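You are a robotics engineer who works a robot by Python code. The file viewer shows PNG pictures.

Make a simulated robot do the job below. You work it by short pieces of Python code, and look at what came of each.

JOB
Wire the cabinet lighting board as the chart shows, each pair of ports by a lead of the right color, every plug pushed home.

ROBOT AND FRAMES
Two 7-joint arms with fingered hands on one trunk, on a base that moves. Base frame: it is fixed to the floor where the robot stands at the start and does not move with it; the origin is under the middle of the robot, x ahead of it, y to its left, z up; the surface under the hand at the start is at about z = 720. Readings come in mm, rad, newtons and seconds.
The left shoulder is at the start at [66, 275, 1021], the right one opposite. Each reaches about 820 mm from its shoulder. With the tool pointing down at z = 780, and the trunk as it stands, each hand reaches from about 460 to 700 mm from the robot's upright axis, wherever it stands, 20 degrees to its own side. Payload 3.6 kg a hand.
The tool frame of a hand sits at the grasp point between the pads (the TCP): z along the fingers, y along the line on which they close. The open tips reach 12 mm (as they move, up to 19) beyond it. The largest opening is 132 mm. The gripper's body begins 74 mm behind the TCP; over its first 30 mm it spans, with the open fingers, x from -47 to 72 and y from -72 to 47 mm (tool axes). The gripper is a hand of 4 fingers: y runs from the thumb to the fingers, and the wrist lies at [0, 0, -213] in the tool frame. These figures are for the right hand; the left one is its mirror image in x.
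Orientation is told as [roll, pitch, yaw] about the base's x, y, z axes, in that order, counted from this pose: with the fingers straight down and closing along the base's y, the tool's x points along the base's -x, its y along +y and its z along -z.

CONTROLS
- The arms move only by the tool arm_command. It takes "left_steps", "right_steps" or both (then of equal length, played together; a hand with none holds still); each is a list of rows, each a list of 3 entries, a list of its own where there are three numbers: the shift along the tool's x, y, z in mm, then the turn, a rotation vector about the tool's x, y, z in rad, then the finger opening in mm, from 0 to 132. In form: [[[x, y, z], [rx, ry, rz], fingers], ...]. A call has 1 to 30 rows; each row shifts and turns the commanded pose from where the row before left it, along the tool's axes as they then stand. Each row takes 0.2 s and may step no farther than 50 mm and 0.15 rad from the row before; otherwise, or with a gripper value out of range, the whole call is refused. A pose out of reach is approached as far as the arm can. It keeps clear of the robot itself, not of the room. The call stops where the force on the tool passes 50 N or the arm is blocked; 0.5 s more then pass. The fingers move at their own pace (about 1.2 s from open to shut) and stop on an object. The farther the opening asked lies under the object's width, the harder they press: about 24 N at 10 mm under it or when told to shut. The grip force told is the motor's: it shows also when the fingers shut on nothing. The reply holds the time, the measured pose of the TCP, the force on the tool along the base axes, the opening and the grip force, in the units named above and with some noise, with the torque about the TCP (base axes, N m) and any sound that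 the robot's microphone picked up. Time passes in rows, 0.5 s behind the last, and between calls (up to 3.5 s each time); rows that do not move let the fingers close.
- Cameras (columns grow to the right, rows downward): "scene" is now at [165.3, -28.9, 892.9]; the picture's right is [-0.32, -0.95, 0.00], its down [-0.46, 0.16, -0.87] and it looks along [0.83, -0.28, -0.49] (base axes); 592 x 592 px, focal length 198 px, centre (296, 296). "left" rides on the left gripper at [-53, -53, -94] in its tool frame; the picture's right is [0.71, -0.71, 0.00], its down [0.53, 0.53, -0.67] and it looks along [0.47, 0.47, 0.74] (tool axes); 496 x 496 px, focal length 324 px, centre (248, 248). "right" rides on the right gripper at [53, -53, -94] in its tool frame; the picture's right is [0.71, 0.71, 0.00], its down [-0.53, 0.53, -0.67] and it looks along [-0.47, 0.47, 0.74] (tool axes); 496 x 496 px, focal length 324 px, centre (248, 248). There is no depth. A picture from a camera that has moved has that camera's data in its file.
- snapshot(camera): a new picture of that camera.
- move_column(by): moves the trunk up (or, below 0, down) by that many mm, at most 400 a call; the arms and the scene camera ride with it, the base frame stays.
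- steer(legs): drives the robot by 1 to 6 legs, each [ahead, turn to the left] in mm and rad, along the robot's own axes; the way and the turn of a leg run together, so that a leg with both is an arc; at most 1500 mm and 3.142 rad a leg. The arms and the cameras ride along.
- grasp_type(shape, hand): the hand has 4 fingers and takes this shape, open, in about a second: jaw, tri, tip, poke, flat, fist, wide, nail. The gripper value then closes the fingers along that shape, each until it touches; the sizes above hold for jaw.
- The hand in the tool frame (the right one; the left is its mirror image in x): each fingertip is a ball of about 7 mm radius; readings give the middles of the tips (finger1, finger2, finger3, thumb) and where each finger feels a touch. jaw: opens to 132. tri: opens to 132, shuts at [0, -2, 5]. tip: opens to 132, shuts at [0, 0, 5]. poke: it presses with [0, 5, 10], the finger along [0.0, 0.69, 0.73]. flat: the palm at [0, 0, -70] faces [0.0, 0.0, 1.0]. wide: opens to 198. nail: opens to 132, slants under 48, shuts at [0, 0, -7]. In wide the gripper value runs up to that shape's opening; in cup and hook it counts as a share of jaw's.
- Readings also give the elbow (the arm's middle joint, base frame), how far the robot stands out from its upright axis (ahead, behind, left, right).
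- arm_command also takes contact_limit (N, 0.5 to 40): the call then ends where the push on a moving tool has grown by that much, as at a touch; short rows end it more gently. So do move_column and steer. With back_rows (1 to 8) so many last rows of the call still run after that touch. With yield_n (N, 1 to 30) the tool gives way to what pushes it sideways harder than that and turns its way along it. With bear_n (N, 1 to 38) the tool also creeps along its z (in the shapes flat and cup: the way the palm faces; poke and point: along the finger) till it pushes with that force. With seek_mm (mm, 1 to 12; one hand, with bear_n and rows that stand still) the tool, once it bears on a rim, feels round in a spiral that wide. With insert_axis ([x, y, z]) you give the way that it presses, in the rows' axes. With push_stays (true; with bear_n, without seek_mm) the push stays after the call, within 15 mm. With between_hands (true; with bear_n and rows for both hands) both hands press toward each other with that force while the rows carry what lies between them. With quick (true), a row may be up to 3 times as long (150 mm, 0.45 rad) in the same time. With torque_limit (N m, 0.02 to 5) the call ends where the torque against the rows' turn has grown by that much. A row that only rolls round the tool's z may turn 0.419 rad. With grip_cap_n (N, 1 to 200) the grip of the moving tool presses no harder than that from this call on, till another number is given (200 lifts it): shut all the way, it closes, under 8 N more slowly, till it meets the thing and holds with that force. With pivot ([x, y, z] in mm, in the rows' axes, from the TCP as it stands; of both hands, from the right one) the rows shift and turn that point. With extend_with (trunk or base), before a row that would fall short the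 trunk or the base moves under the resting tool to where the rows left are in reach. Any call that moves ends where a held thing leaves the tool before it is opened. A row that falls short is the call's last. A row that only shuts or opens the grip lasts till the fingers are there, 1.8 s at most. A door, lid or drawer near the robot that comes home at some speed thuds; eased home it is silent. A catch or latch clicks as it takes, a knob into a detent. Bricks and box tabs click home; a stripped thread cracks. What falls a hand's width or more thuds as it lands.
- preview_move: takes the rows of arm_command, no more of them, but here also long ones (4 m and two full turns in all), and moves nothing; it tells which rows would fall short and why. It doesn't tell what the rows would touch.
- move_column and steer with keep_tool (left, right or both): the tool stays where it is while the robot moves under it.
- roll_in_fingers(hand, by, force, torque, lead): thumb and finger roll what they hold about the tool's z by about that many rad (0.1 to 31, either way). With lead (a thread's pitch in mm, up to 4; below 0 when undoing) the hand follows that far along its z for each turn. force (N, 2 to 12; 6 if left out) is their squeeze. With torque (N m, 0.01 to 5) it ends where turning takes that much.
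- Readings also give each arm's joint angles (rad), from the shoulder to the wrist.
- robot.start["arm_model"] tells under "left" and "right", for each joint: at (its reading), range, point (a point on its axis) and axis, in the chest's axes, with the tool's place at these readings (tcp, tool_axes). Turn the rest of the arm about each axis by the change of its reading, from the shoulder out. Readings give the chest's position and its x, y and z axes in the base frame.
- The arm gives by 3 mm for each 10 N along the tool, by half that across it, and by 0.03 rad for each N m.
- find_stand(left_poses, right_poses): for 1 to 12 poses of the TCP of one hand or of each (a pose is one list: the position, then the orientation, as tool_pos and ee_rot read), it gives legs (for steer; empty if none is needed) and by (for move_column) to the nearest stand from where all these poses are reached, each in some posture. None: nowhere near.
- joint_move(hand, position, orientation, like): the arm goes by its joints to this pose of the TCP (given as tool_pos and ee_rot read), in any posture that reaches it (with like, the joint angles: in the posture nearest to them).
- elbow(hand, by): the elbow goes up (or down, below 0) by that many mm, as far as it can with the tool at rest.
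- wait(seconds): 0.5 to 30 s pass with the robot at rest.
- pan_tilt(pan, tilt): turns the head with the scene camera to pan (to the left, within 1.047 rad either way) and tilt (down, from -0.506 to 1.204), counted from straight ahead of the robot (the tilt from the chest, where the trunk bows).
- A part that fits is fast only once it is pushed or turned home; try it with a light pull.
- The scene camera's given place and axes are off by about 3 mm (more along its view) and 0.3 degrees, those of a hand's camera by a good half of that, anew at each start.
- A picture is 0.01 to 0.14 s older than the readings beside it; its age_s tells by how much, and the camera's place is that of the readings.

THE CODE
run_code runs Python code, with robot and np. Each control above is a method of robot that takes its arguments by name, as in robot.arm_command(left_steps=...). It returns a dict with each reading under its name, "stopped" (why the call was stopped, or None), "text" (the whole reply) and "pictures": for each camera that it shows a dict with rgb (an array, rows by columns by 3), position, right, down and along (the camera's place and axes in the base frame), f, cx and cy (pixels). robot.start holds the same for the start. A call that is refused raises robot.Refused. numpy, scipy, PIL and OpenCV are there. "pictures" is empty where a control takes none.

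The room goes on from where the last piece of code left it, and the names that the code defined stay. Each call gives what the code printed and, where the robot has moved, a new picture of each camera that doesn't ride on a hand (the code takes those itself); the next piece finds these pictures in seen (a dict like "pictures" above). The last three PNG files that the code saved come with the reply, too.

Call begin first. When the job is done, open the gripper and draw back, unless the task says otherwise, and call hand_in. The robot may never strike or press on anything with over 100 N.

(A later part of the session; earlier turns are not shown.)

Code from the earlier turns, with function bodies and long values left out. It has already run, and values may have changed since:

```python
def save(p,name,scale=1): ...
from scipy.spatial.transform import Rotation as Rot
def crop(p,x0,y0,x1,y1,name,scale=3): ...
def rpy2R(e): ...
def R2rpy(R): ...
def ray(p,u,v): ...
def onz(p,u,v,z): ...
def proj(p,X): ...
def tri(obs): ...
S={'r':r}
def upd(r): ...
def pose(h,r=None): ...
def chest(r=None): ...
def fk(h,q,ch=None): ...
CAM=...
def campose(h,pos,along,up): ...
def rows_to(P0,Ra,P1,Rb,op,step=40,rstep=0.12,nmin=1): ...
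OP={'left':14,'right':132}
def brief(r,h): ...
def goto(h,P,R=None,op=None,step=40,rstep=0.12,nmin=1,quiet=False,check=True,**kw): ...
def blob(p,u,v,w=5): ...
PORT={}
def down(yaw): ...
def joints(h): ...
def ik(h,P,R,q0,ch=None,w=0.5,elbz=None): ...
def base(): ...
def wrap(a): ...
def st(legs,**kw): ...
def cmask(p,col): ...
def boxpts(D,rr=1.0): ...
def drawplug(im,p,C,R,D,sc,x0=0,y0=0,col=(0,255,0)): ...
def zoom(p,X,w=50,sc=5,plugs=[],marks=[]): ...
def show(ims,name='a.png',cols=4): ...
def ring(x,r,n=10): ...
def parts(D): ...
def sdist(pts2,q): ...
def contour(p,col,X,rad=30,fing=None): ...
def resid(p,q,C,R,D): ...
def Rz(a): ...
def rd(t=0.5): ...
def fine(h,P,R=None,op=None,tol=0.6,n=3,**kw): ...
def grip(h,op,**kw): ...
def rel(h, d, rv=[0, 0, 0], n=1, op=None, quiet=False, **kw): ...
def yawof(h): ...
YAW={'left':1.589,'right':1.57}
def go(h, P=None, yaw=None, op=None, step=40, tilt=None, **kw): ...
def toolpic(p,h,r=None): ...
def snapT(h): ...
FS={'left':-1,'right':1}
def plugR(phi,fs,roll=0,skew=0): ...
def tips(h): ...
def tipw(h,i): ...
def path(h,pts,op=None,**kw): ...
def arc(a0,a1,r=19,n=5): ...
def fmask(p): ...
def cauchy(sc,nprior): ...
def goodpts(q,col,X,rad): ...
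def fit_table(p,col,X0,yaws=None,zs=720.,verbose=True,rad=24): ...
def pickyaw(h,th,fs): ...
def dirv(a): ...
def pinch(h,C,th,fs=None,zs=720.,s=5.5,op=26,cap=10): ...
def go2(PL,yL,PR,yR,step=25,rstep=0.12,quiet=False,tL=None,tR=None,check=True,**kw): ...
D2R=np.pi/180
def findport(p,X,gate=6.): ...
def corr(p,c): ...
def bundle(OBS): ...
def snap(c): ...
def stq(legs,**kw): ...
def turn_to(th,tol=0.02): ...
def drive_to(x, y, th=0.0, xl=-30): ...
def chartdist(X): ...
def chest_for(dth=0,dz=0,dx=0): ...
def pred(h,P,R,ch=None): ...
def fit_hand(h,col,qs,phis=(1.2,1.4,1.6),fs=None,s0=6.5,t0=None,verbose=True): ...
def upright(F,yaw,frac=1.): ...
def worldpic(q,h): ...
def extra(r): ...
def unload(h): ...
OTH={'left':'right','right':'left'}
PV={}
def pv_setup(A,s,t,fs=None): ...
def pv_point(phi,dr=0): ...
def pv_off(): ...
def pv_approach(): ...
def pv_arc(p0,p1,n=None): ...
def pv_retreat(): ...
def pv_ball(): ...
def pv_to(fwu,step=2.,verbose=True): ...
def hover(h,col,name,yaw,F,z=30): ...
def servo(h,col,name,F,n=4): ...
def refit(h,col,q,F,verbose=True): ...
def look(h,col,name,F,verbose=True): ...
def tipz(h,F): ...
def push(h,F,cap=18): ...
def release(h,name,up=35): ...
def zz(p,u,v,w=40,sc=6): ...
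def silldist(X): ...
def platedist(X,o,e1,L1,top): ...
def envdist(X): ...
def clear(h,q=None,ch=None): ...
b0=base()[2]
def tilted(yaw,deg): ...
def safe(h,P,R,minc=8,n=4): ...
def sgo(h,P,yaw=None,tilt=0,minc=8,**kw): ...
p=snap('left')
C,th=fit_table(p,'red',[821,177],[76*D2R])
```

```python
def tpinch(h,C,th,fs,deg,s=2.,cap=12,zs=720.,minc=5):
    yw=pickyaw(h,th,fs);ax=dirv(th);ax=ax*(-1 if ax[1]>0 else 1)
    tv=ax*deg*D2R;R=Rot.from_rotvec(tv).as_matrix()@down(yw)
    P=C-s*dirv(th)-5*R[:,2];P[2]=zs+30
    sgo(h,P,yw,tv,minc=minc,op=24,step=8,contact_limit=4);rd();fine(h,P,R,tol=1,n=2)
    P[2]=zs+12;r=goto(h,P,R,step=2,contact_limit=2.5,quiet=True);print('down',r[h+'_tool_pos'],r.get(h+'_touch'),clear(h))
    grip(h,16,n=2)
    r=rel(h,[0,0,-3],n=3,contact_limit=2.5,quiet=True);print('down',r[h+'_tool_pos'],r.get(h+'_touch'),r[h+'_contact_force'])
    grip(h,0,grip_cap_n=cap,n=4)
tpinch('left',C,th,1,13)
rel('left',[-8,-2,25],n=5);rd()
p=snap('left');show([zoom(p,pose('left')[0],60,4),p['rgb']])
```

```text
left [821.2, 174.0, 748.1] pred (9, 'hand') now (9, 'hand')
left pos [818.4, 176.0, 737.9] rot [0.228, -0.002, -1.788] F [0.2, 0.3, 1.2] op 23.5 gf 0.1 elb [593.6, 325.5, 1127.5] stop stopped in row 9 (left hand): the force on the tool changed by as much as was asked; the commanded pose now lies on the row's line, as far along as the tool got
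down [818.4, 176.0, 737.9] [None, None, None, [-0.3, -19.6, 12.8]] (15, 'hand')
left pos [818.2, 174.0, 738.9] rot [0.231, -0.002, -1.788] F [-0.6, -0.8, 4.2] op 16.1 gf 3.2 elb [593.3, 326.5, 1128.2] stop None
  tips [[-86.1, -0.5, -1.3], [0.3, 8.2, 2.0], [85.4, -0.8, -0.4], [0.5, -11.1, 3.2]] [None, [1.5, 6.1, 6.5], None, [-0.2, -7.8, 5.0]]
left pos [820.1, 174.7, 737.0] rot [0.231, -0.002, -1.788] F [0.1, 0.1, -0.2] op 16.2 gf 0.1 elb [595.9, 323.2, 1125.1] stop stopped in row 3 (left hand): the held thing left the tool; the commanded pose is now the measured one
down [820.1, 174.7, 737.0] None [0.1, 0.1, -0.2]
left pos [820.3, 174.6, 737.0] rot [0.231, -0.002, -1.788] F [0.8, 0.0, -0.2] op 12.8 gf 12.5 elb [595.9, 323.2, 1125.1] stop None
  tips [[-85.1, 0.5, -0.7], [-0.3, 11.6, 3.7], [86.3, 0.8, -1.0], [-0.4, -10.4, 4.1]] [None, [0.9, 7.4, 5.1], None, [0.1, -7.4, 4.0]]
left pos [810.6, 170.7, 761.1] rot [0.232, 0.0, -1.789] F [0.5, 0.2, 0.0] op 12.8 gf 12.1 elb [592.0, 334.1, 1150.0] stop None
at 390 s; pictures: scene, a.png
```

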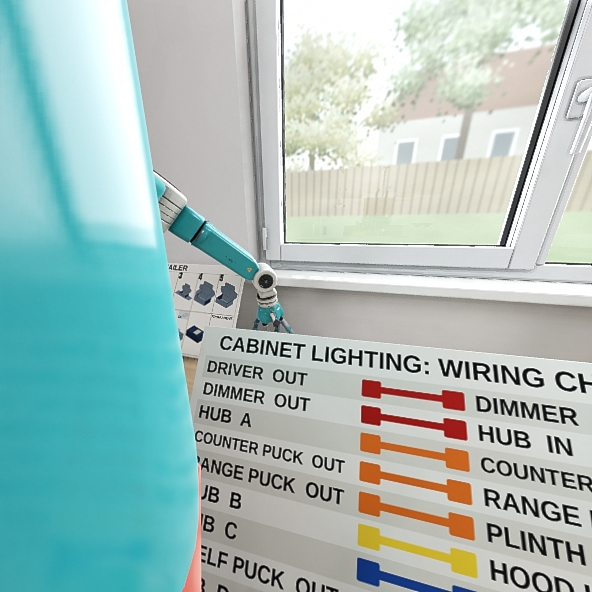

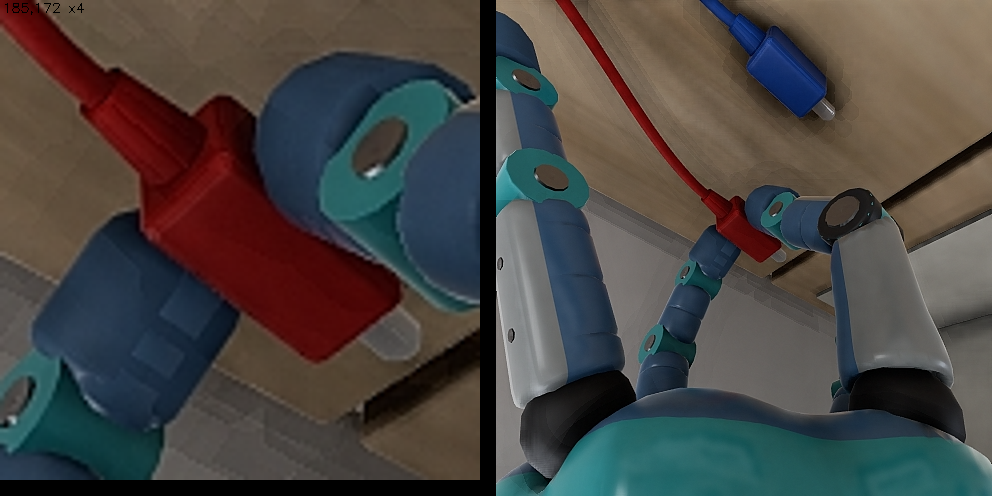

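```python
sgo('left',[790,115,795],None,13,step=10)
sgo('left',[730,30,900],None,13,step=15)
sgo('left',[700,-60,985],None,5,step=12);rd(1)
sgo('left',[690,-65,1060],None,0,step=8)
p1=snap('left')
r=upd(robot.move_column(by=220));brief(r,'left')
sgo('left',[560,-150,1300],-20*D2R,0,step=20)
upd(robot.pan_tilt(pan=0.3,tilt=0.5))
print(S['r']['left_opening'],pose('right')[0],joints('left'))
show([p1['rgb'],snap('left')['rgb']])
```

```text
left [791.7, 115.1, 794.5] pred (20, 'hand') now (26, 'hand')
left [728.0, 31.0, 901.9] pred (34, 'hand') now (76, 'hand')
left [702.2, -60.0, 983.9] pred (84, 'hand') now (113, 'fing')
left [689.4, -63.1, 1061.7] pred (118, 'fing') now (152, 'upper')
left pos [688.1, -64.4, 1279.7] rot [-0.006, 0.001, -1.773] F [-0.3, -0.8, -0.2] op 12.2 gf 11.5 elb [628.7, 207.6, 1416.1] stop None
left [561.1, -150.3, 1300.4] pred (261, 'fore') now (290, 'upper')
11.7 [  84.3 -506.2 1329.9] [ 1.489  1.028 -1.054  1.805 -1.386  1.765 -0.017]
at 410 s; pictures: scene, a.png
```

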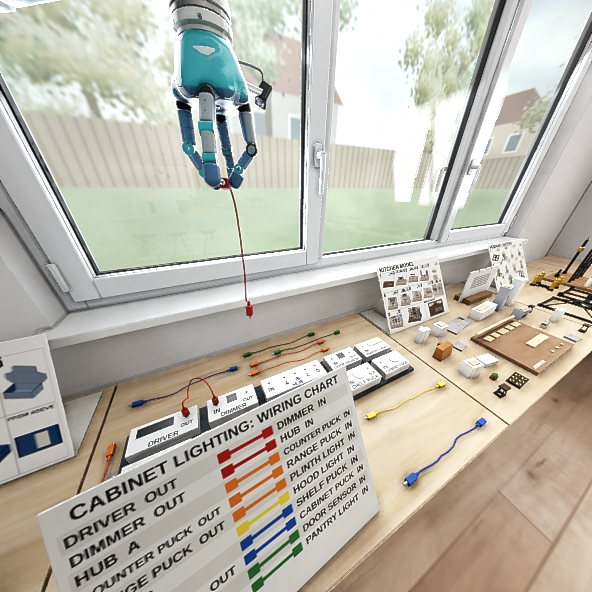

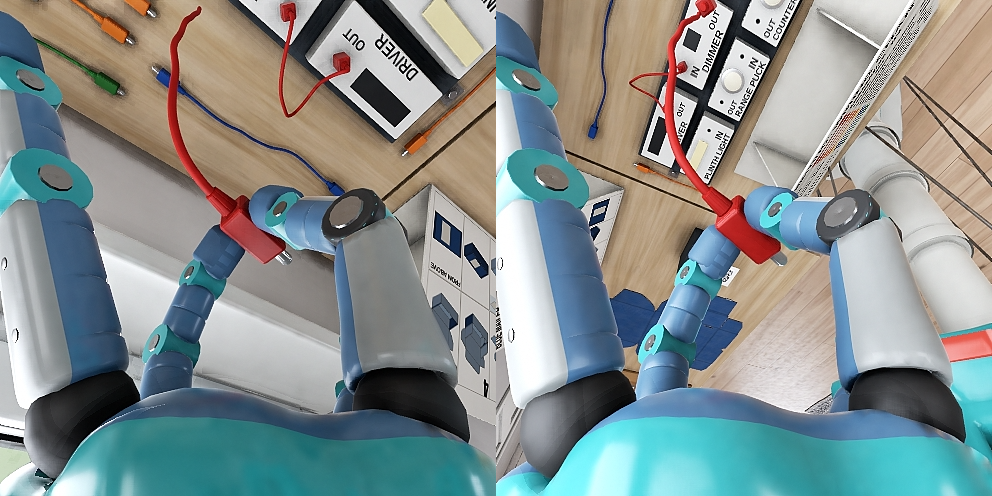

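```python
def rf(x,y,z):
    b=base();return np.r_[b[:2],0]+Rz(b[2])@np.array([x,y,z],float)
sgo('left',rf(430,130,1300),base()[2]+0.3,0,step=20)
drive_to(-30,-530)
upd(robot.pan_tilt(pan=0,tilt=0.75))
sgo('right',[330,-930,1250],90*D2R)
sgo('left',[345,-600,1200],-45*D2R,step=20)
r=upd(robot.move_column(by=-170));brief(r,'left');brief(r,'right');print(chest()[0])
sgo('left',[335,-690,1030],-90*D2R,step=10);rd(3)
print(joints('left'))
```

```text
left [492.8, -210.3, 1299.4] pred (293, 'upper') now (301, 'fing')
STEER STOP stopped in leg 1: the robot was blocked (the scanner: something stands in the base's way); the commanded pose is now the measured one
Traceback (most recent call last):
  File "code56", line 5, in <module>
    drive_to(-30,-530)
    ~~~~~~~~^^^^^^^^^^
  File "code36", line 18, in drive_to
    if abs(b[2])>0.3: turn_to(0,0.05)
                      ~~~~~~~^^^^^^^^
  File "code36", line 13, in turn_to
    if abs(d)>tol: stq([[0,d]])
                   ~~~^^^^^^^^^
  File "code36", line 8, in stq
    if r['stopped']: print('STEER STOP',r['stopped']);raise RuntimeError(r['text'])
                                                      ^^^^^^^^^^^^^^^^^^^^^^^^^^^^^
RuntimeError: clock: 422.5
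left_tool_pos: [544.6, 26.3, 1297.8]
left_ee_rot: [-0.005, 0.002, 0.122]
left_contact_force: [0.4, -0.3, -0.7]
left_torque: [-0.02, 0.01, -0.02]
left_opening: 11.7
left_grasp_force: 11.7
left_shape: tip
left_fingertips: [[-85.2, 0.5, 0.0], [0.0, 11.0, 4.8], [75.4, 0.1, 2.7], [0.6, -9.7, 3.8]]
left_touch: [-, [-0.1, 6.4, 5.1], -, [-0.1, -6.2, 3.7]]
left_joint angles: [1.566, 0.791, -1.08, 1.723, -1.4, 1.761, 0.01]
left_elbow: [482.9, 303.6, 1452.6]
right_tool_pos: [380.0, -448.6, 1329.0]
right_ee_rot: [0.0, 0.001, 0.381]
right_contact_force: [0.7, 0.0, -0.5]
right_torque: [-0.03, -0.01, 0.03]
right_opening: 32.7
right_grasp_force: 0.1
right_shape: tip
right_fingertips: [[95.9, -0.3, -9.5], [0.5, 22.8, 5.3], [-95.1, 0.4, -9.4], [-0.5, -23.5, 5.6]]
right_joint angles: [1.164, 1.529, -0.686, 2.054, -1.239, 1.85, 1.892]
right_elbow: [153.0, -603.0, 1457.7]
trunk travel left (down, up): [-661.0, 15.0]
robot x, y, heading: [91.3, -23.2, -0.178]
stands out: [532.0, 259.0, 456.0, 628.0]
chest position: [93.1, -23.7, 1384.5]
chest axes: [[0.9845, -0.1752, -0.0013], [0.1752, 0.9845, 0.0], [0.0013, -0.0002, 1.0]]
head pan, tilt: [0.302, 0.499]
stops so far: 1
stopped in leg 1: the robot was blocked (the scanner: something stands in the base's way); the commanded pose is now the measured one
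at 423 s; pictures: scene
```

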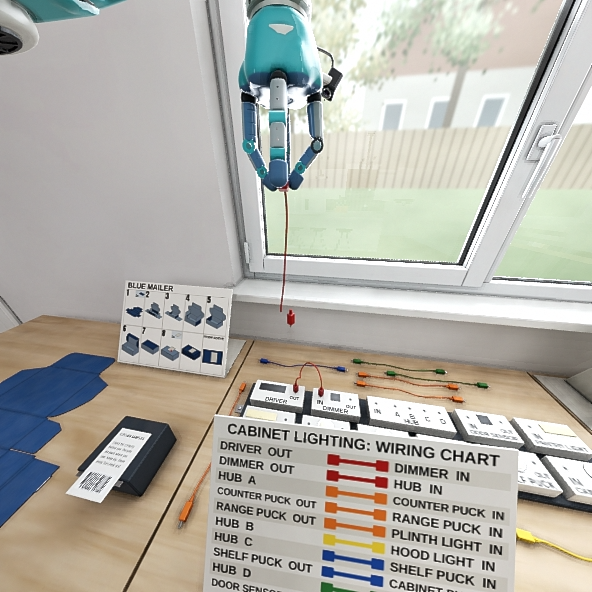

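```python
def stq(legs,**kw):
    b0=base();r=upd(robot.steer(legs=legs,**kw));d=wrap(base()[2]-b0[2]);kt=kw.get('keep_tool')
    for h in YAW:
        if kt not in(h,'both'): YAW[h]+=d
    if r['stopped']: raise RuntimeError('STEER STOP '+r['stopped']+str(base()))
    return r
def drive_to(x,y,th=0.,xl=-30):
    b=base();pv=b[:2]+50*dirv(b[2])[:2];tp=np.array([x,y])+50*dirv(th)[:2]
    if abs(tp[1]-pv[1])>25:
        if abs(b[2])>0.35:
            if pv[0]>80: stq([[-(pv[0]-70)/np.cos(b[2]),0]])
            turn_to(np.sign(b[2])*0.2,0.1)
        b=base();pv=b[:2]+50*dirv(b[2])[:2]
        if pv[0]>xl+15: stq([[(xl-pv[0])/np.cos(b[2]),0]])
        b=base();pv=b[:2]+50*dirv(b[2])[:2]
        v=np.array([xl,tp[1]])-pv;turn_to(np.arctan2(v[1],v[0]),0.03)
        b=base();pv=b[:2]+50*dirv(b[2])[:2];v=np.array([xl,tp[1]])-pv
        stq([[v@dirv(b[2])[:2],0]])
    turn_to(0)
    b=base();d=tp[0]-(b[0]+50)
    if abs(d)>8: stq([[d,0]])
    turn_to(th)
    print('base',base())
drive_to(-30,-530)
upd(robot.pan_tilt(pan=0,tilt=0.75))
sgo('right',[330,-930,1250],90*D2R)
sgo('left',[345,-600,1200],-45*D2R,step=20)
r=upd(robot.move_column(by=-170));brief(r,'left');brief(r,'right');print(chest()[0])
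sgo('left',[335,-690,1030],-90*D2R,step=10);rd(3)
print(joints('left'))
```

```text
base [ -28.9   -542.4     -0.002]
    stops so far : 1
right [330.6, -931.9, 1250.4] pred (495, 'fing') now (495, 'fing')
    stops so far : 1
left [348.1, -600.9, 1200.4] pred (304, 'fing') now (333, 'fing')
left pos [344.3, -600.8, 1032.6] rot [0.005, -0.004, -0.78] F [1.0, -0.6, -0.8] op 11.6 gf 12.5 elb [321.1, -313.6, 1249.4] stop None
right pos [329.8, -930.9, 1081.5] rot [0.0, 0.001, 1.567] F [0.6, 0.2, 0.1] op 32.7 gf 0.0 elb [112.9, -1115.0, 1245.6] stop None
[ -26.2 -542.7 1211.9]
Traceback (most recent call last):
  File "code57", line 30, in <module>
    sgo('left',[335,-690,1030],-90*D2R,step=10);rd(3)
    ~~~^^^^^^^^^^^^^^^^^^^^^^^^^^^^^^^^^^^^^^^^
  File "code52", line 13, in sgo
    c=safe(h,P,R,minc);r=goto(h,P,R,quiet=True,**kw);YAW[h]=yaw
                         ~~~~^^^^^^^^^^^^^^^^^^^^^^^
  File "code6", line 16, in goto
    raise RuntimeError(pr['text'])
RuntimeError: left hand would fall short: row 9 (row 9: the arm would meet the robot's body; short by 4.0 mm and 0.035 rad; no clear posture reaches the last pose from here; it does with the base 100.0 mm ahead and 0.0 to the left and the trunk moved by -150.0; it does with the tool turned by [-0.192, -0.192, 0.0] rad about the base axes; with extend_with the robot looks for a place from which the rows are in reach)
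left fingertips at the last pose, as now bent (base frame): [[335.0, -775.0, 1028.0], [346.0, -690.0, 1023.0], [335.0, -614.0, 1025.0], [325.0, -690.0, 1024.0]]
at 456 s; pictures: scene
```

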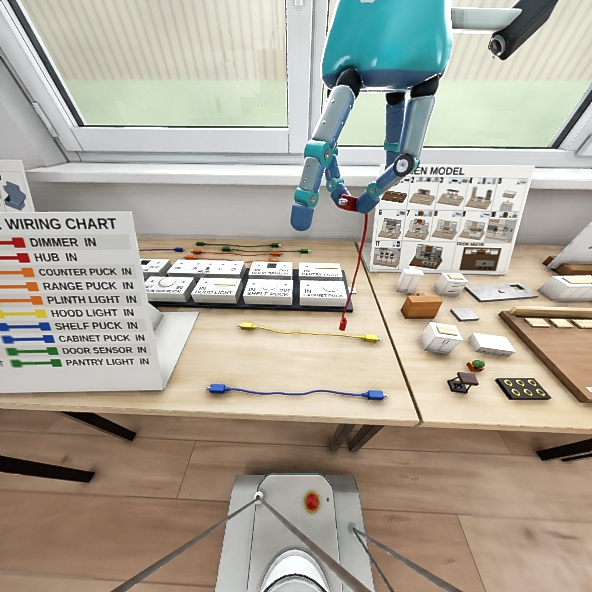

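```python
def extra(r):
    for k in r:
        if k not in robot.start and k!='pictures' and 'joints allow' not in k and not k.endswith('_touch') and not k.startswith('stop') and 'mean force' not in k: print('   ',k,':',r[k])
sgo('left',[345,-655,1020],-90*D2R,step=8);rd(3)
sgo('left',[345,-655,990],step=5);rd(1)
ims=[zoom(snap('scene'),[345,-620,820],110,2)]
sgo('left',[345,-620,950],step=8)
sgo('left',[345,-540,880],step=10);ims.append(zoom(snap('scene'),[345,-580,800],110,2))
sgo('left',[345,-460,800],step=10)
sgo('left',[345,-430,750],step=8);ims.append(zoom(snap('scene'),[345,-580,780],110,2))
show(ims)
```

```text
left [346.3, -653.9, 1018.4] pred (221, 'upper') now (225, 'upper')
left [345.7, -657.6, 990.1] pred (211, 'upper') now (213, 'upper')
left [343.4, -619.4, 950.4] pred (183, 'upper') now (184, 'upper')
left [345.2, -539.5, 878.9] pred (142, 'fore') now (143, 'fore')
left [345.6, -457.7, 800.9] pred (65, 'fing') now (64, 'fing')
left [344.2, -433.3, 750.5] pred (51, 'fing') now (53, 'fing')
at 478 s; pictures: scene, a.png
```

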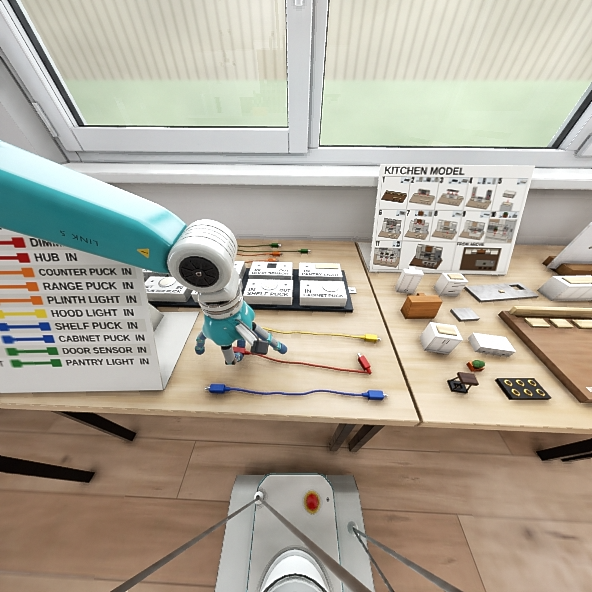

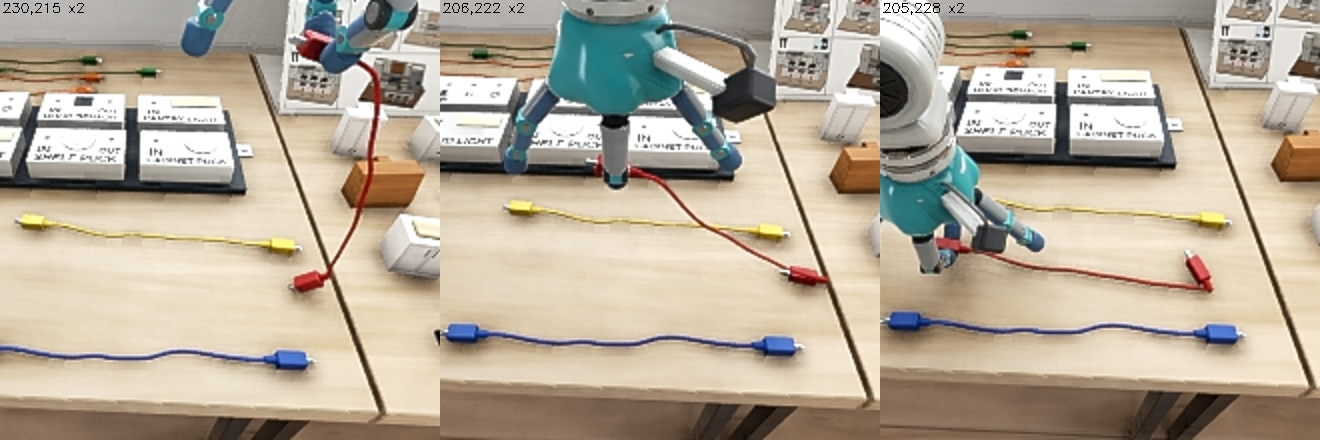

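```python
def setdown(h):
    P,R=pose(h);r=goto(h,[P[0],P[1],731],down(YAW[h]),step=2,contact_limit=2.5,quiet=True)
    grip(h,28,n=2);rel(h,[0,0,45],n=4,quiet=True)
def locate(h,col,X,ths=None,fs=None,z=50):
    fs=FS[h] if fs is None else fs
    rd();p=snap(h);C,th=fit_table(p,col,X,ths)
    return C,th,zoom(p,C,45,4,[(C,Rz(th))])
setdown('left')
sgo('left',[345,-450,800],0*D2R);sgo('left',[345,-435,775],90*D2R,op=26)
C,th,im=locate('left','red',[345,-430])
pinch('left',C,th)
rel('left',[0,-10,40],n=4,quiet=True);rd()
p,q=snapT('left');FL=fit_hand('left','red',q,phis=(0,),t0=2,s0=5.5)
show([im,zoom(q,[0,0,5],55,4,[(FL['C'],FL['R'])])])
```

```text
left pos [345.4, -432.6, 734.0] rot [0.004, -0.003, -1.575] F [1.1, -0.1, 1.6] op 11.6 gf 12.2 elb [291.1, -190.9, 1097.9] stop stopped in row 10 (left hand): the force on the tool changed by as much as was asked; the commanded pose now lies on the row's line, as far along as the tool got
left pos [343.3, -432.1, 733.9] rot [0.002, -0.003, -1.575] F [0.2, 0.0, 0.4] op 28.1 gf 0.0 elb [290.6, -190.4, 1098.2] stop None
  tips [[-94.6, 0.3, -7.9], [0.2, 20.0, 4.9], [95.7, -0.2, -8.4], [-0.3, -20.7, 4.5]] None
left [345.2, -452.7, 799.4] pred (26, 'fing') now (77, 'fore')
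left [347.2, -434.0, 775.6] pred (27, 'fing') now (26, 'fing')
red at 344.2 -428.6 dir 88.9 score 123/170
left pos [342.7, -434.8, 731.8] rot [0.002, 0.005, 1.553] F [0.1, -0.5, 2.1] op 28.3 gf 0.0 elb [229.4, -178.0, 1013.2] stop stopped in row 8 (left hand): the force on the tool changed by as much as was asked; the commanded pose now lies on the row's line, as far along as the tool got
down [342.7, -434.8, 731.8] target [ 344.1 -434.1  730. ] [None, [-2.0, 18.4, 12.3], None, [-1.6, -21.1, 11.9]]
left pos [343.0, -433.6, 732.9] rot [0.001, -0.004, 1.552] F [-0.5, -0.6, 1.3] op 9.0 gf 9.9 elb [228.7, -176.3, 1015.7] stop None
  tips [[-89.4, -0.4, -4.5], [0.2, 12.1, 4.5], [87.1, -0.3, -1.8], [0.0, -10.1, 5.2]] [None, [0.3, 8.4, 6.3], None, [-0.4, -4.4, 4.6]]
left phi 7.3 s 5.2 w 0.4 t -0.4 roll -0.2 skew 2.0 score 105/220 mid [0.1 1.  4.8] axis [-0.991  0.034  0.128] tip [-27.7   2.4   8.8]
at 499 s; pictures: scene, a.png
```

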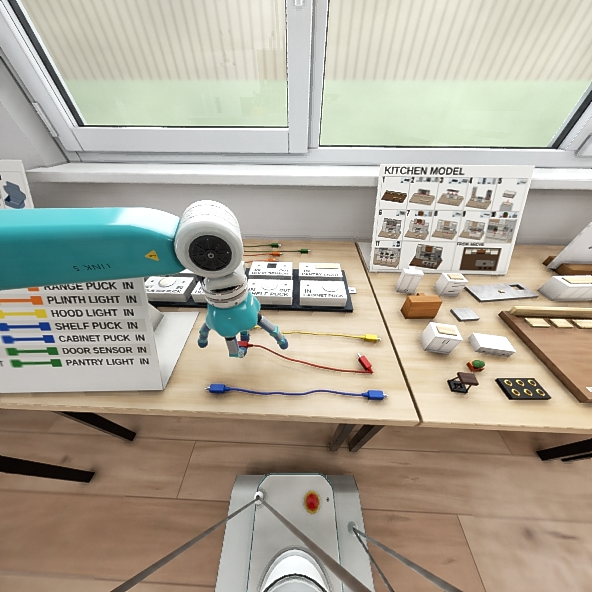

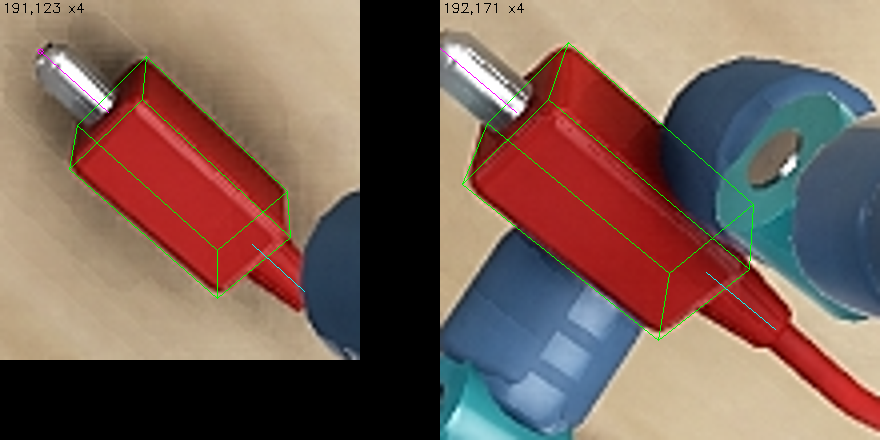

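```python
def cap(h,n_,rows=2): return upd(robot.arm_command(**{h+'_steps':[[[0,0,0],[0,0,0],0]]*rows},grip_cap_n=n_))
def pivot(A,col,s=5.5,t=2.0):
    B=OTH[A];assert S['r'][B+'_shape']=='wide'
    pv_setup(A,s,t);lever=PV['lever']=12.5+s-4.5;hh=PV['hh']=7.5+5.75-t
    PV.update(r=np.hypot(lever,hh),a0=np.arctan2(hh,lever))
    off=pv_off();out=-off*[1,1,0];out/=np.linalg.norm(out);PV['out']=out
    tgt=pv_point(0)+PV['up']*10+PV['f']*2;RB=pose(B)[1]
    safe(B,tgt-off+out*40,RB);safe(B,pv_point(1.57)-off+out*40,RB,n=2)
    goto(B,tgt-off+out*40,step=25,quiet=True)
    r=goto(B,tgt-off,step=6,contact_limit=3,quiet=True);rd()
    pv_to([lever+1,0,hh+4],verbose=False)
    print('start ball',pv_ball().round(1),'clear',clear('left'),clear('right'))
    cap(A,4)
    def loc(ph): 
        a=PV['a0']-ph*D2R;return np.array([PV['r']*np.cos(a),0,PV['r']*np.sin(a)])
    b0=pv_ball();P0=pose(B)[0];M=np.stack([PV['f'],PV['wv'],PV['up']],1)
    path(B,[P0+M@(loc(a)-b0) for a in np.linspace(0,62,11)]);rd();print('mid ball',pv_ball().round(1),'want',loc(62).round(1))
    pv_to(loc(76),verbose=False)
    fin=np.array([7.5+5.75-(t+1),0,-lever])
    pv_to(fin+[0.8,0,0],verbose=False)
    if pv_ball()[0]>fin[0]+1.2: pv_to(fin+[0.3,0,0],verbose=False)
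    ims=[];F=None
    for k in range(3):
        bf=pv_ball();cap(A,12)
        rel(B,PV['f']*10+out*22,n=4,quiet=True);rd()
        p,q=snapT(A);print('end ball',bf.round(1),'op',S['r'][A+'_opening']);F=fit_hand(A,col,q,s0=s,t0=-3*FS[A])
        ims.append(zoom(q,[0,0,10],55,4,[(F['C'],F['R'])]))
        if F['phi']>77*D2R or F['score']<40: break
        df=min(4,(88*D2R-F['phi'])*lever)
        pv_to([bf[0]+7,0,-lever],5,verbose=False);cap(A,4);pv_to([bf[0]+2,0,-lever],verbose=False);pv_to([bf[0]-df,0,-lever],verbose=False)
    rel(B,out*30+[0,0,25],n=3,quiet=True)
    return F,ims
def stage_pivot(col,s=5.5):
    sgo('left',[385,-500,810],135*D2R,step=15);sgo('left',[410,-540,850],180*D2R,step=12)
    sgo('right',[300,-730,950],45*D2R)
    if S['r']['right_shape']!='wide': upd(robot.grasp_type(shape='wide',hand='right'))
    OP['right']=198;rd()
    return pivot('left',col,s)
FL,ims=stage_pivot('red')
show(ims)
```

```text
left [382.6, -501.1, 812.2] pred (60, 'cam') now (80, 'fore')
left [413.2, -540.5, 849.0] pred (84, 'fore') now (98, 'fore')
right [298.9, -730.8, 949.0] pred (343, 'fing') now (343, 'fing')
start ball [13.9  1.2 15.1] clear (99, 'fore') (222, 'fing')
mid ball [17.5 -0.7 -6.3] want [16.3  0.  -6.6]
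end ball [  9.6   0.3 -15.3] op 6.8
left phi 106.6 s -7.4 w 0.5 t -0.8 roll -14.5 skew 3.7 score 23/109 mid [-0.2  1.1  3.7] axis [0.285 0.065 0.956] tip [ 5.   2.4 18.3]
at 523 s; pictures: scene, a.png
```

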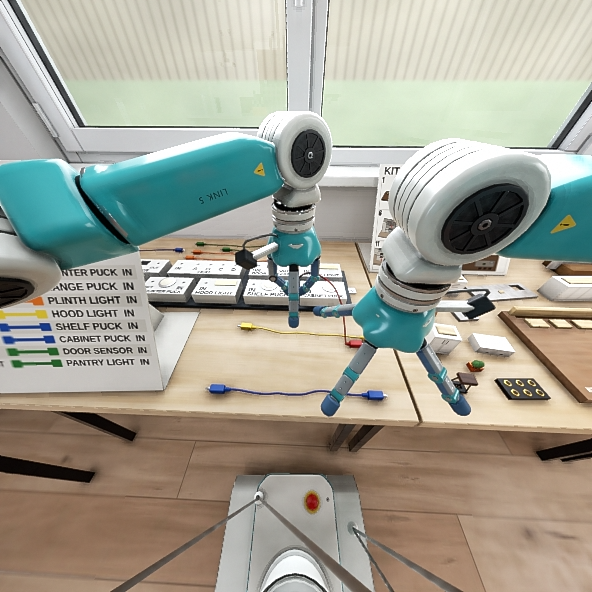

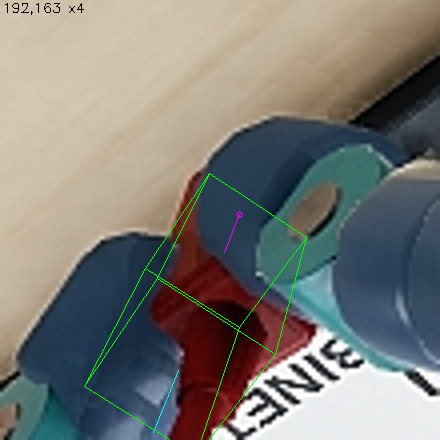

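```python
p,q=snapT('left');F=fit_hand('left','red',q,phis=(1.8,2.0,2.2),s0=5.5,t0=0)
ims=[zoom(q,[0,0,10],55,4,[(F['C'],F['R'])])]
def sideview(A,dist=230):
    B=OTH[A];PA=pose(A)[0];sg=1 if A=='left' else -1
    P,R=campose(B,PA+np.array([0,-sg*dist,70]),[0,sg,-0.45],(0,0,-1))
    safe(B,P+[0,-sg*25,20],R);goto(B,P+[0,-sg*25,20],R,quiet=True);goto(B,P,R,quiet=True,step=15);rd(1)
    YAW[B]+=wrap(yawof(B)-YAW[B])
    return toolpic(snap(B),A)
q2=sideview('left')
F=fit_hand('left','red',[q,q2],phis=(1.8,2.0,2.2),s0=5.5,t0=0)
ims+=[zoom(q,[0,0,10],55,4,[(F['C'],F['R'])]),zoom(q2,[0,0,10],37,6,[(F['C'],F['R'])])]
show(ims)
```

```text
left phi 101.8 s 6.0 w -0.1 t -3.6 roll 0.2 skew 1.9 score 33/109 mid [-0.2  1.1  3.7] axis [0.205 0.033 0.978] tip [ 9.2  2.1 31.3]
left phi 96.4 s 4.8 w 0.9 t -2.7 roll 0.0 skew 1.5 score 55/312 mid [-0.2  1.1  3.7] axis [0.111 0.026 0.993] tip [ 5.6  2.8 31. ]
at 526 s; pictures: scene, a.png
```

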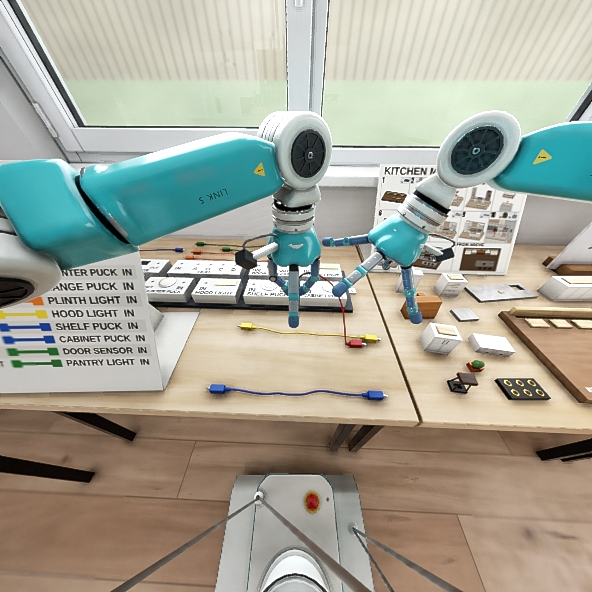

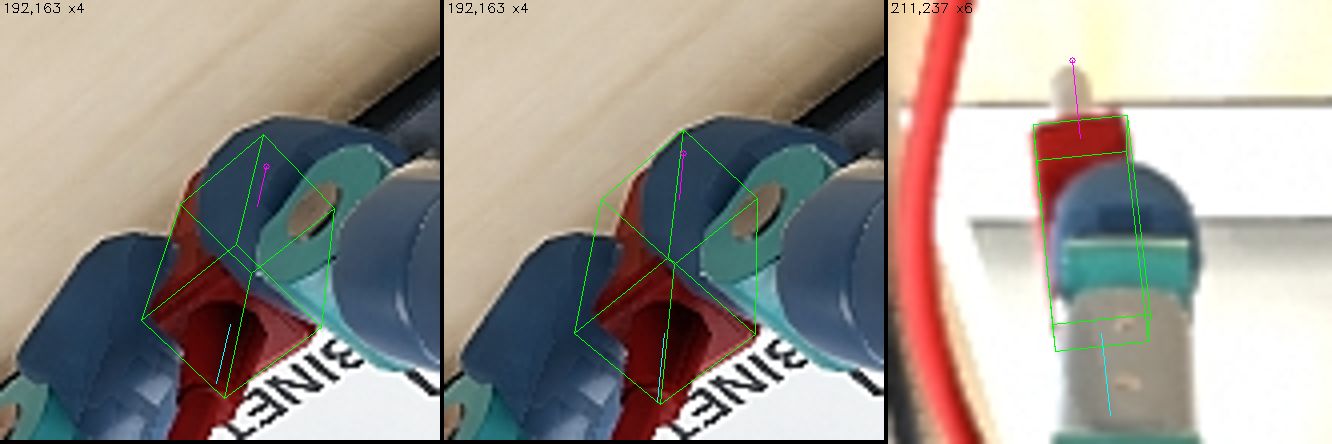

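```python
sgo('right',[290,-720,920],45*D2R)
sgo('left',[410,-540,850],90*D2R,step=15)
def backpush(A,col,F,s=5.5):
    B=OTH[A];pv_setup(A,s,0,fs=-FS[A]);lever=12.5+s-4.5
    off=pv_off();out=-off*[1,1,0];out/=np.linalg.norm(out);PV['out']=out
    M=np.stack([PV['f'],PV['wv'],PV['up']],1);tgt=PV['piv']+M@[28,0,-lever];RB=pose(B)[1]
    safe(B,tgt-off+out*40,RB);goto(B,tgt-off+out*40,step=20,quiet=True);goto(B,tgt-off,step=6,contact_limit=3,quiet=True);rd()
    pv_to([22,0,-lever]);cap(A,4);ims=[]
    for i in range(7):
        b=pv_ball();pv_to([b[0]-1.3,0,-lever])
        p,q=snapT(A);F=fit_hand(A,col,q,phis=(1.45,1.6,1.75),s0=s,t0=-2.7*FS[A]);ims.append(zoom(q,[0,0,10],55,3,[(F['C'],F['R'])]))
        if F['phi']<90*D2R and F['score']>45: break
    cap(A,12);rel(B,PV['f']*10+out*22,n=4,quiet=True);rel(B,out*30+[0,0,25],n=3,quiet=True)
    p,q=snapT(A);F=fit_hand(A,col,q,phis=(1.45,1.6,1.75),s0=s,t0=-2.7*FS[A]);ims.append(zoom(q,[0,0,10],55,3,[(F['C'],F['R'])]))
    return F,ims
FL,ims=backpush('left','red',F);show(ims)
```

```text
right [291.6, -719.7, 918.5] pred (217, 'fing') now (327, 'fing')
left [409.0, -539.5, 850.3] pred (93, 'fore') now (93, 'fore')
ball [ 21.    1.4 -12.4] F [0.43, 0.05, 0.32] op 6.8 None
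ball [ 19.7   1.  -16.2] F [-0.02, -0.04, 0.07] op 6.3 None
left phi 97.1 s -0.7 w 0.5 t -1.0 roll -9.3 skew 6.0 score 34/132 mid [-0.2  0.3  4. ] axis [0.123 0.104 0.987] tip [ 3.6  3.  25.9]
ball [ 18.6  -1.3 -13.8] F [-0.36, 0.02, -0.11] op 6.3 None
left phi 96.2 s -1.6 w 0.5 t -0.7 roll -10.6 skew 6.0 score 32/138 mid [-0.2  0.3  4. ] axis [0.107 0.105 0.989] tip [ 2.9  2.9 25.1]
ball [ 17.5   1.6 -12.3] F [0.26, -0.62, -0.41] op 6.3 [None, None, [-112.4, 4.9, -18.6], None]
left phi 87.9 s 4.9 w -0.1 t -2.8 roll -1.7 skew -0.8 score 46/136 mid [-0.2  0.3  4. ] axis [-0.037 -0.014  0.999] tip [ 1.6 -0.3 32. ]
left phi 87.6 s 4.8 w -0.2 t -2.9 roll -1.5 skew -6.4 score 67/233 mid [0.1 1.5 4.2] axis [-0.041 -0.111  0.993] tip [ 1.8 -1.8 31.9]
at 544 s; pictures: scene, a.png
```

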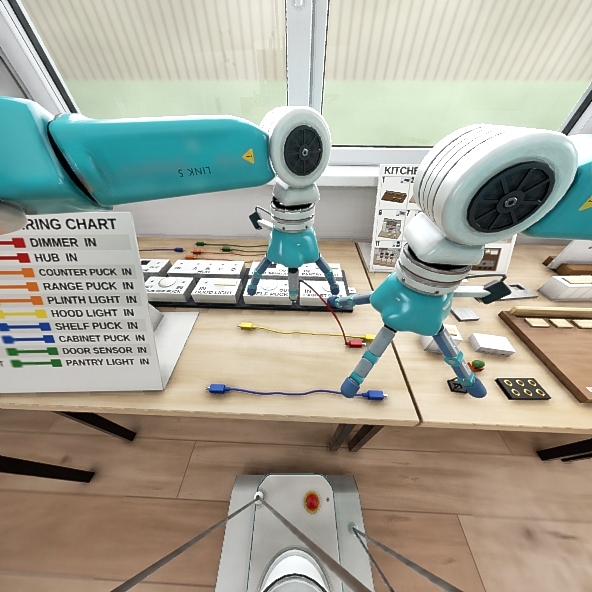

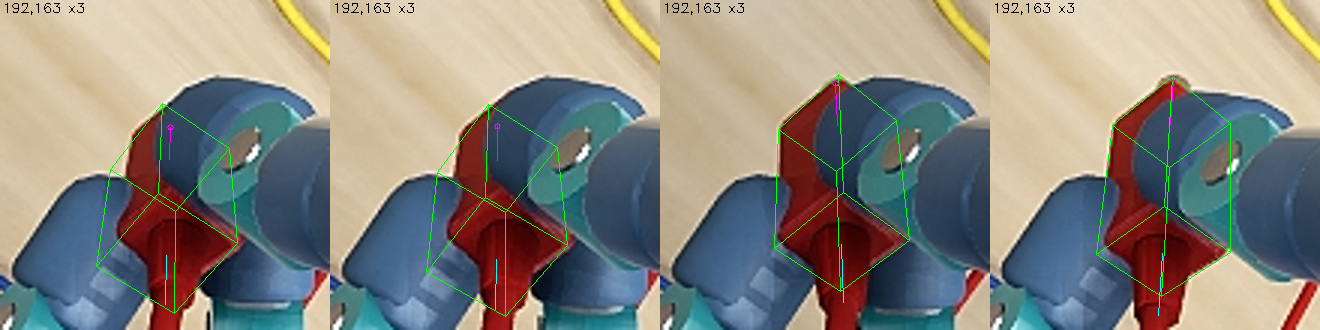

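```python
def totip(h):
    if S['r'][h+'_shape']!='tip':
        upd(robot.grasp_type(shape='tip',hand=h))
    OP[h]=26;upd(robot.arm_command(**{h+'_steps':[[[0,0,0],[0,0,0],26]]*2}))
sgo('left',[400,-490,820],135*D2R,step=15)
sgo('right',[330,-720,900],60*D2R);totip('right')
sgo('right',[365,-700,820],70*D2R)
rd();p=snap('right');X=onz(snap('scene'),356,344,726);print(X)
C,th=fit_table(p,'red',X)
show([zoom(p,C,45,5,[(C,Rz(th))]),p['rgb']])
```

```text
left [399.0, -489.9, 819.9] pred (72, 'cam') now (71, 'cam')
right [329.6, -720.1, 902.5] pred (271, 'fing') now (275, 'fing')
right [366.6, -701.8, 819.4] pred (262, 'fing') now (263, 'fing')
[ 369.26  -672.107  726.   ]
red at 373.7 -673.1 dir 87.5 score 43/76
at 552 s; pictures: scene, a.png
```

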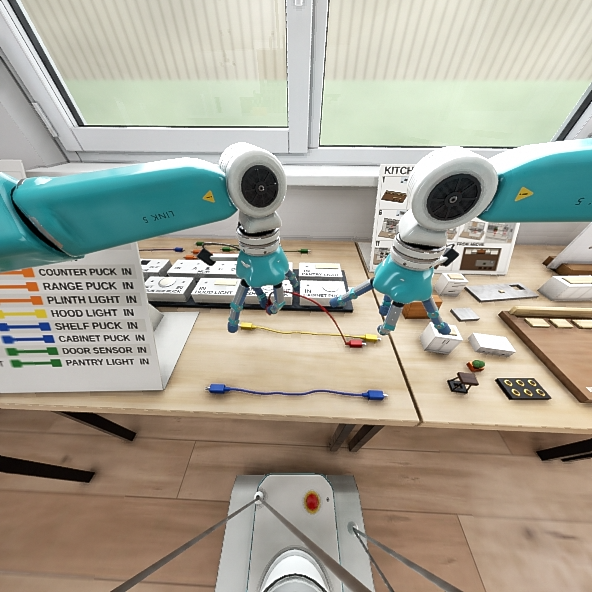

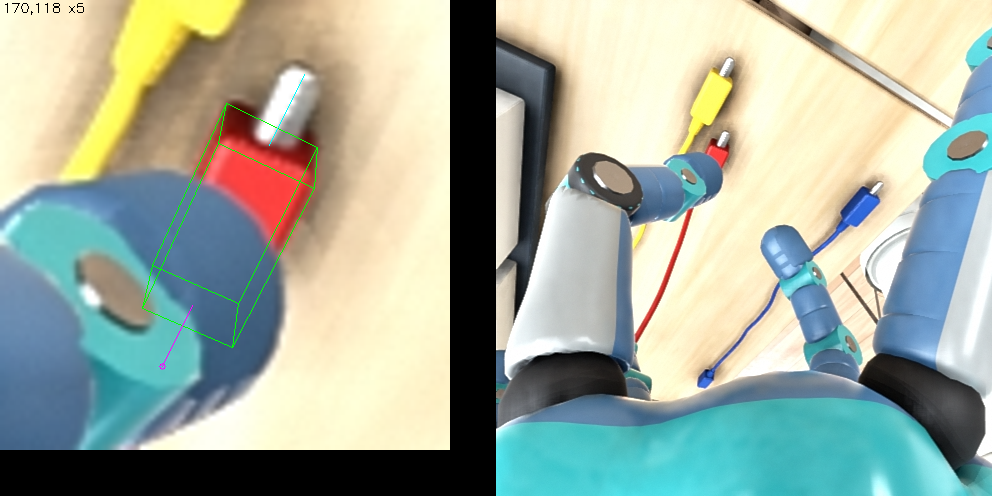

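```python
th=-92.5*D2R
sgo('right',C-5.5*dirv(th)+[0,0,48],pickyaw('right',th,1),step=12)
C,th,im=locate('right','red',C,[th])
pinch('right',C,th,op=22)
rel('right',[0,5,45],n=5,quiet=True);rd()
p,q=snapT('right');FR=fit_hand('right','red',q,phis=(0,),t0=-2,s0=5.5)
show([im,zoom(q,[0,0,5],55,4,[(FR['C'],FR['R'])]),p['rgb']])
```

```text
right [373.3, -665.9, 773.7] pred (234, 'cam') now (236, 'cam')
red at 374.1 -672.4 dir -91.8 score 126/193
right pos [375.8, -668.0, 734.5] rot [-0.001, 0.002, 1.538] F [0.1, -0.7, 2.5] op 22.3 gf 0.1 elb [257.0, -911.3, 1053.8] stop stopped in row 7 (right hand): the force on the tool changed by as much as was asked; the commanded pose now lies on the row's line, as far along as the tool got
down [375.8, -668.0, 734.5] target [ 374.3 -666.9  730. ] None
right pos [375.1, -668.3, 734.1] rot [-0.001, 0.001, 1.541] F [0.1, 0.8, 0.0] op 5.9 gf 9.9 elb [256.6, -911.3, 1052.4] stop None
  tips [[80.5, -0.1, 1.8], [0.0, 10.9, 5.7], [-84.5, 0.3, 0.3], [-0.6, -10.4, 5.0]] [None, [-0.3, 6.9, 6.1], None, [0.4, -6.1, 4.9]]
right phi 3.1 s 5.9 w 0.4 t 2.0 roll -1.9 skew 1.8 score 109/244 mid [-0.3  0.2  5.4] axis [0.998 0.031 0.054] tip [28.4  1.6  8.9]
at 564 s; pictures: scene, a.png
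```

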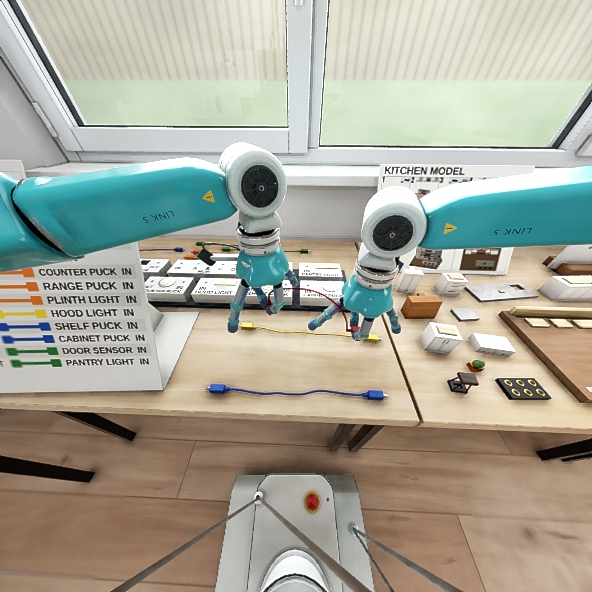

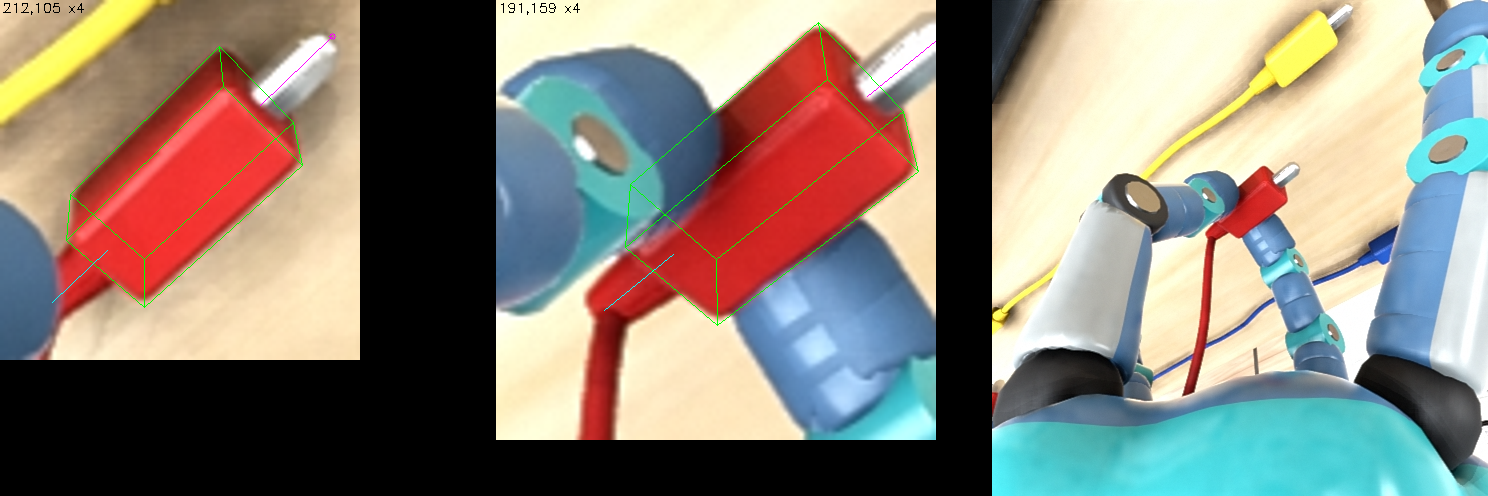

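```python
def best_turn(reqs,rng=np.arange(-0.6,0.61,0.1)):
    best=None
    for d in rng:
        if abs(base()[2]+d)>0.5: continue
        ch=chest_for(d);res=[pred(h,P,R,ch) for h,P,R in reqs]
        sc=min(min(r[2]*60-r[1]*10,r[0][0],60) for r in res)-abs(d)*8
        if best is None or sc>best[0]: best=(sc,d,res)
    print('turn',round(best[1],2),best[2])
    if abs(best[1])>0.04: stq([[0,best[1]]],keep_tool='both')
    print('base',base(),clear('left'),clear('right'))
def elbows_up():
    for h in('left','right'):
        z=S['r'][h+'_elbow'][2];want=chest()[0][2]+45
        if z<want-15: upd(robot.elbow(hand=h,by=float(want-z)))
    print('elbows',S['r']['left_elbow'],S['r']['right_elbow'])
def carry(yb,xb=50):
    go2([420,-470,900],135*D2R,[420,-660,880],45*D2R,quiet=True)
    b=base();go2(rf(480,95,1110),135*D2R,rf(480,-95,1110),45*D2R,quiet=True)
    elbows_up()
    drive_to(xb,yb)
def approach_first(A,name,yaw,PB,yawB):
    B=OTH[A];H=PORT[name];PA=H+[0,0,140];PB=np.array(PB,float)
    P={A:PA,B:PB};Y={A:yaw,B:yawB}
    go2([590,P['left'][1],1080],Y['left'],[570,P['right'][1],1080],Y['right'],quiet=True)
    best_turn([(A,H+[0,0,12],down(yaw)),(B,PB,down(yawB))])
    for h in P: safe(h,P[h],down(Y[h]))
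    go2(P['left'],Y['left'],P['right'],Y['right'],quiet=True);print(clear('left'),clear('right'))
carry(-190)
approach_first('left','dimOUT',160*D2R,[585,-315,875],45*D2R)
p,q=snapT('left');FL=refit('left','red',q,FL)
hover('left','red','dimOUT',160*D2R,FL)
FL,e,im=servo('left','red','dimOUT',FL)
show([im,snap('left')['rgb'],zoom(snap('right'),PORT['dimOUT']+[0,0,20],45,5,[],[PORT['dimOUT']])])
```

```text
elbows [319.3, -195.6, 1261.4] [315.2, -892.9, 1261.3]
base [  48.7   -164.1      0.007]
turn -0.2 [((49, 'fore'), 0.0, 0.37), ((105, 'fore'), 0.0, 0.73)]
base [  53.3   -149.7     -0.201] (115, 'fing') (127, 'fing')
(116, 'fing') (107, 'hand')
left refit phi 87.0 s 5.8 t -4.1 skew -4.6 score 65 (was 67) tip [ 2.6 -1.2 33. ]
pred ((49, 'fore'), 0.0, 0.76)
clear (60, 'upper') (106, 'hand')
left refit phi 87.0 s 5.7 t -4.3 skew -4.5 score 52 (was 65) tip [ 2.8 -1.2 32.9]
  hole seen [ 631.5 -136.4  762. ] tip [ 632.8 -135.2  776.8] err [ -1.3  -1.2 -14.8] axis [ 0.  0. -1.]
  hole seen [ 629.4 -136.6  762. ] tip [ 629.4 -136.3  776.5] err [  0.1  -0.4 -14.5] axis [-0.    0.01 -1.  ]
at 601 s; pictures: scene, a.png
```

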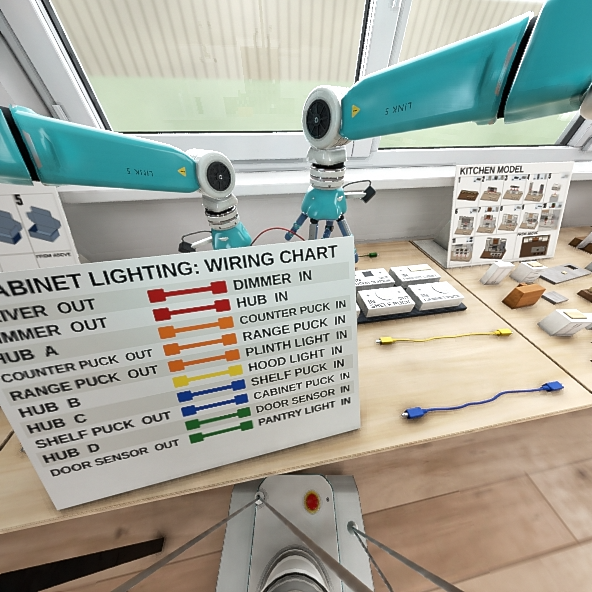

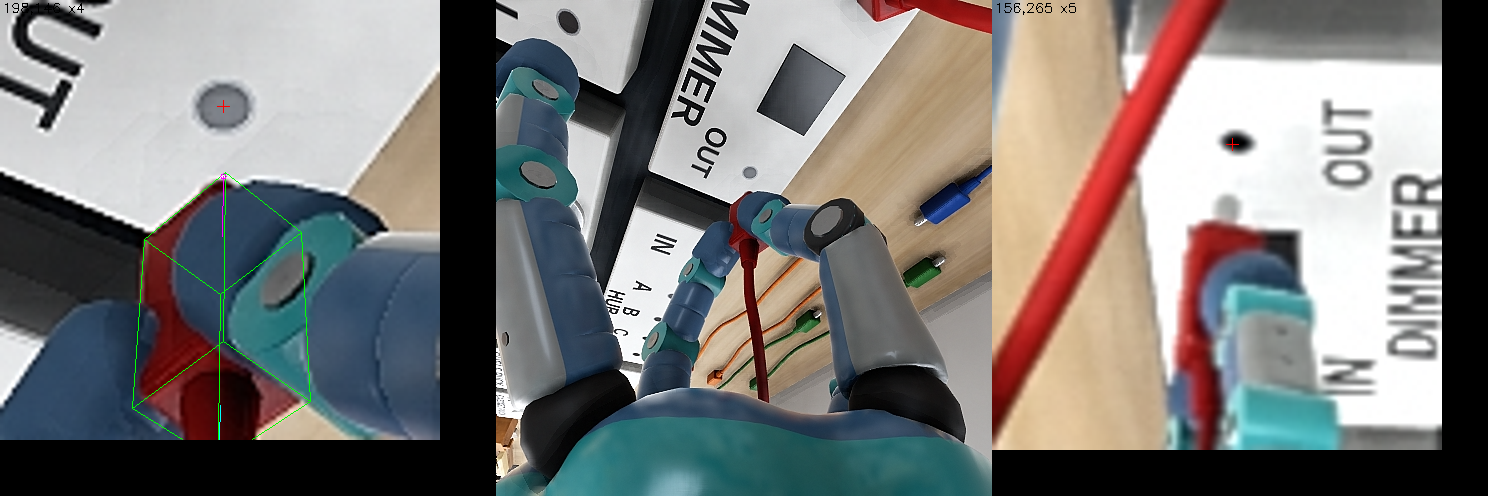

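```python
ok=push('left',FL)
ims=[]
if ok: ims.append(release('left','dimOUT'))
ims.append(snap('left')['rgb']);show(ims)
```

```text
first depth 3.9 [-0.78, 0.75, 3.6]
[(4.0, 5.0), (6.4, 7.8), (6.9, 9.3), (7.4, 10.4), (10.9, 8.0, 'snap'), (10.7, 10.8), (11.0, 13.2)] snap True [-0.48, 1.27, 13.22]
unloaded [ 2.24 -1.44  2.24] [625.7, -134.2, 785.4]
left pos [625.0, -133.1, 783.1] rot [0.078, 0.05, 2.787] F [-0.5, -0.8, 0.2] op 33.8 gf 0.1 elb [428.4, 81.2, 1095.0] stop None
  tips [[-96.5, 0.0, -8.7], [0.6, 23.2, 5.1], [95.1, -0.6, -8.2], [-0.4, -21.8, 5.3]] None
at 617 s; pictures: scene, a.png
```

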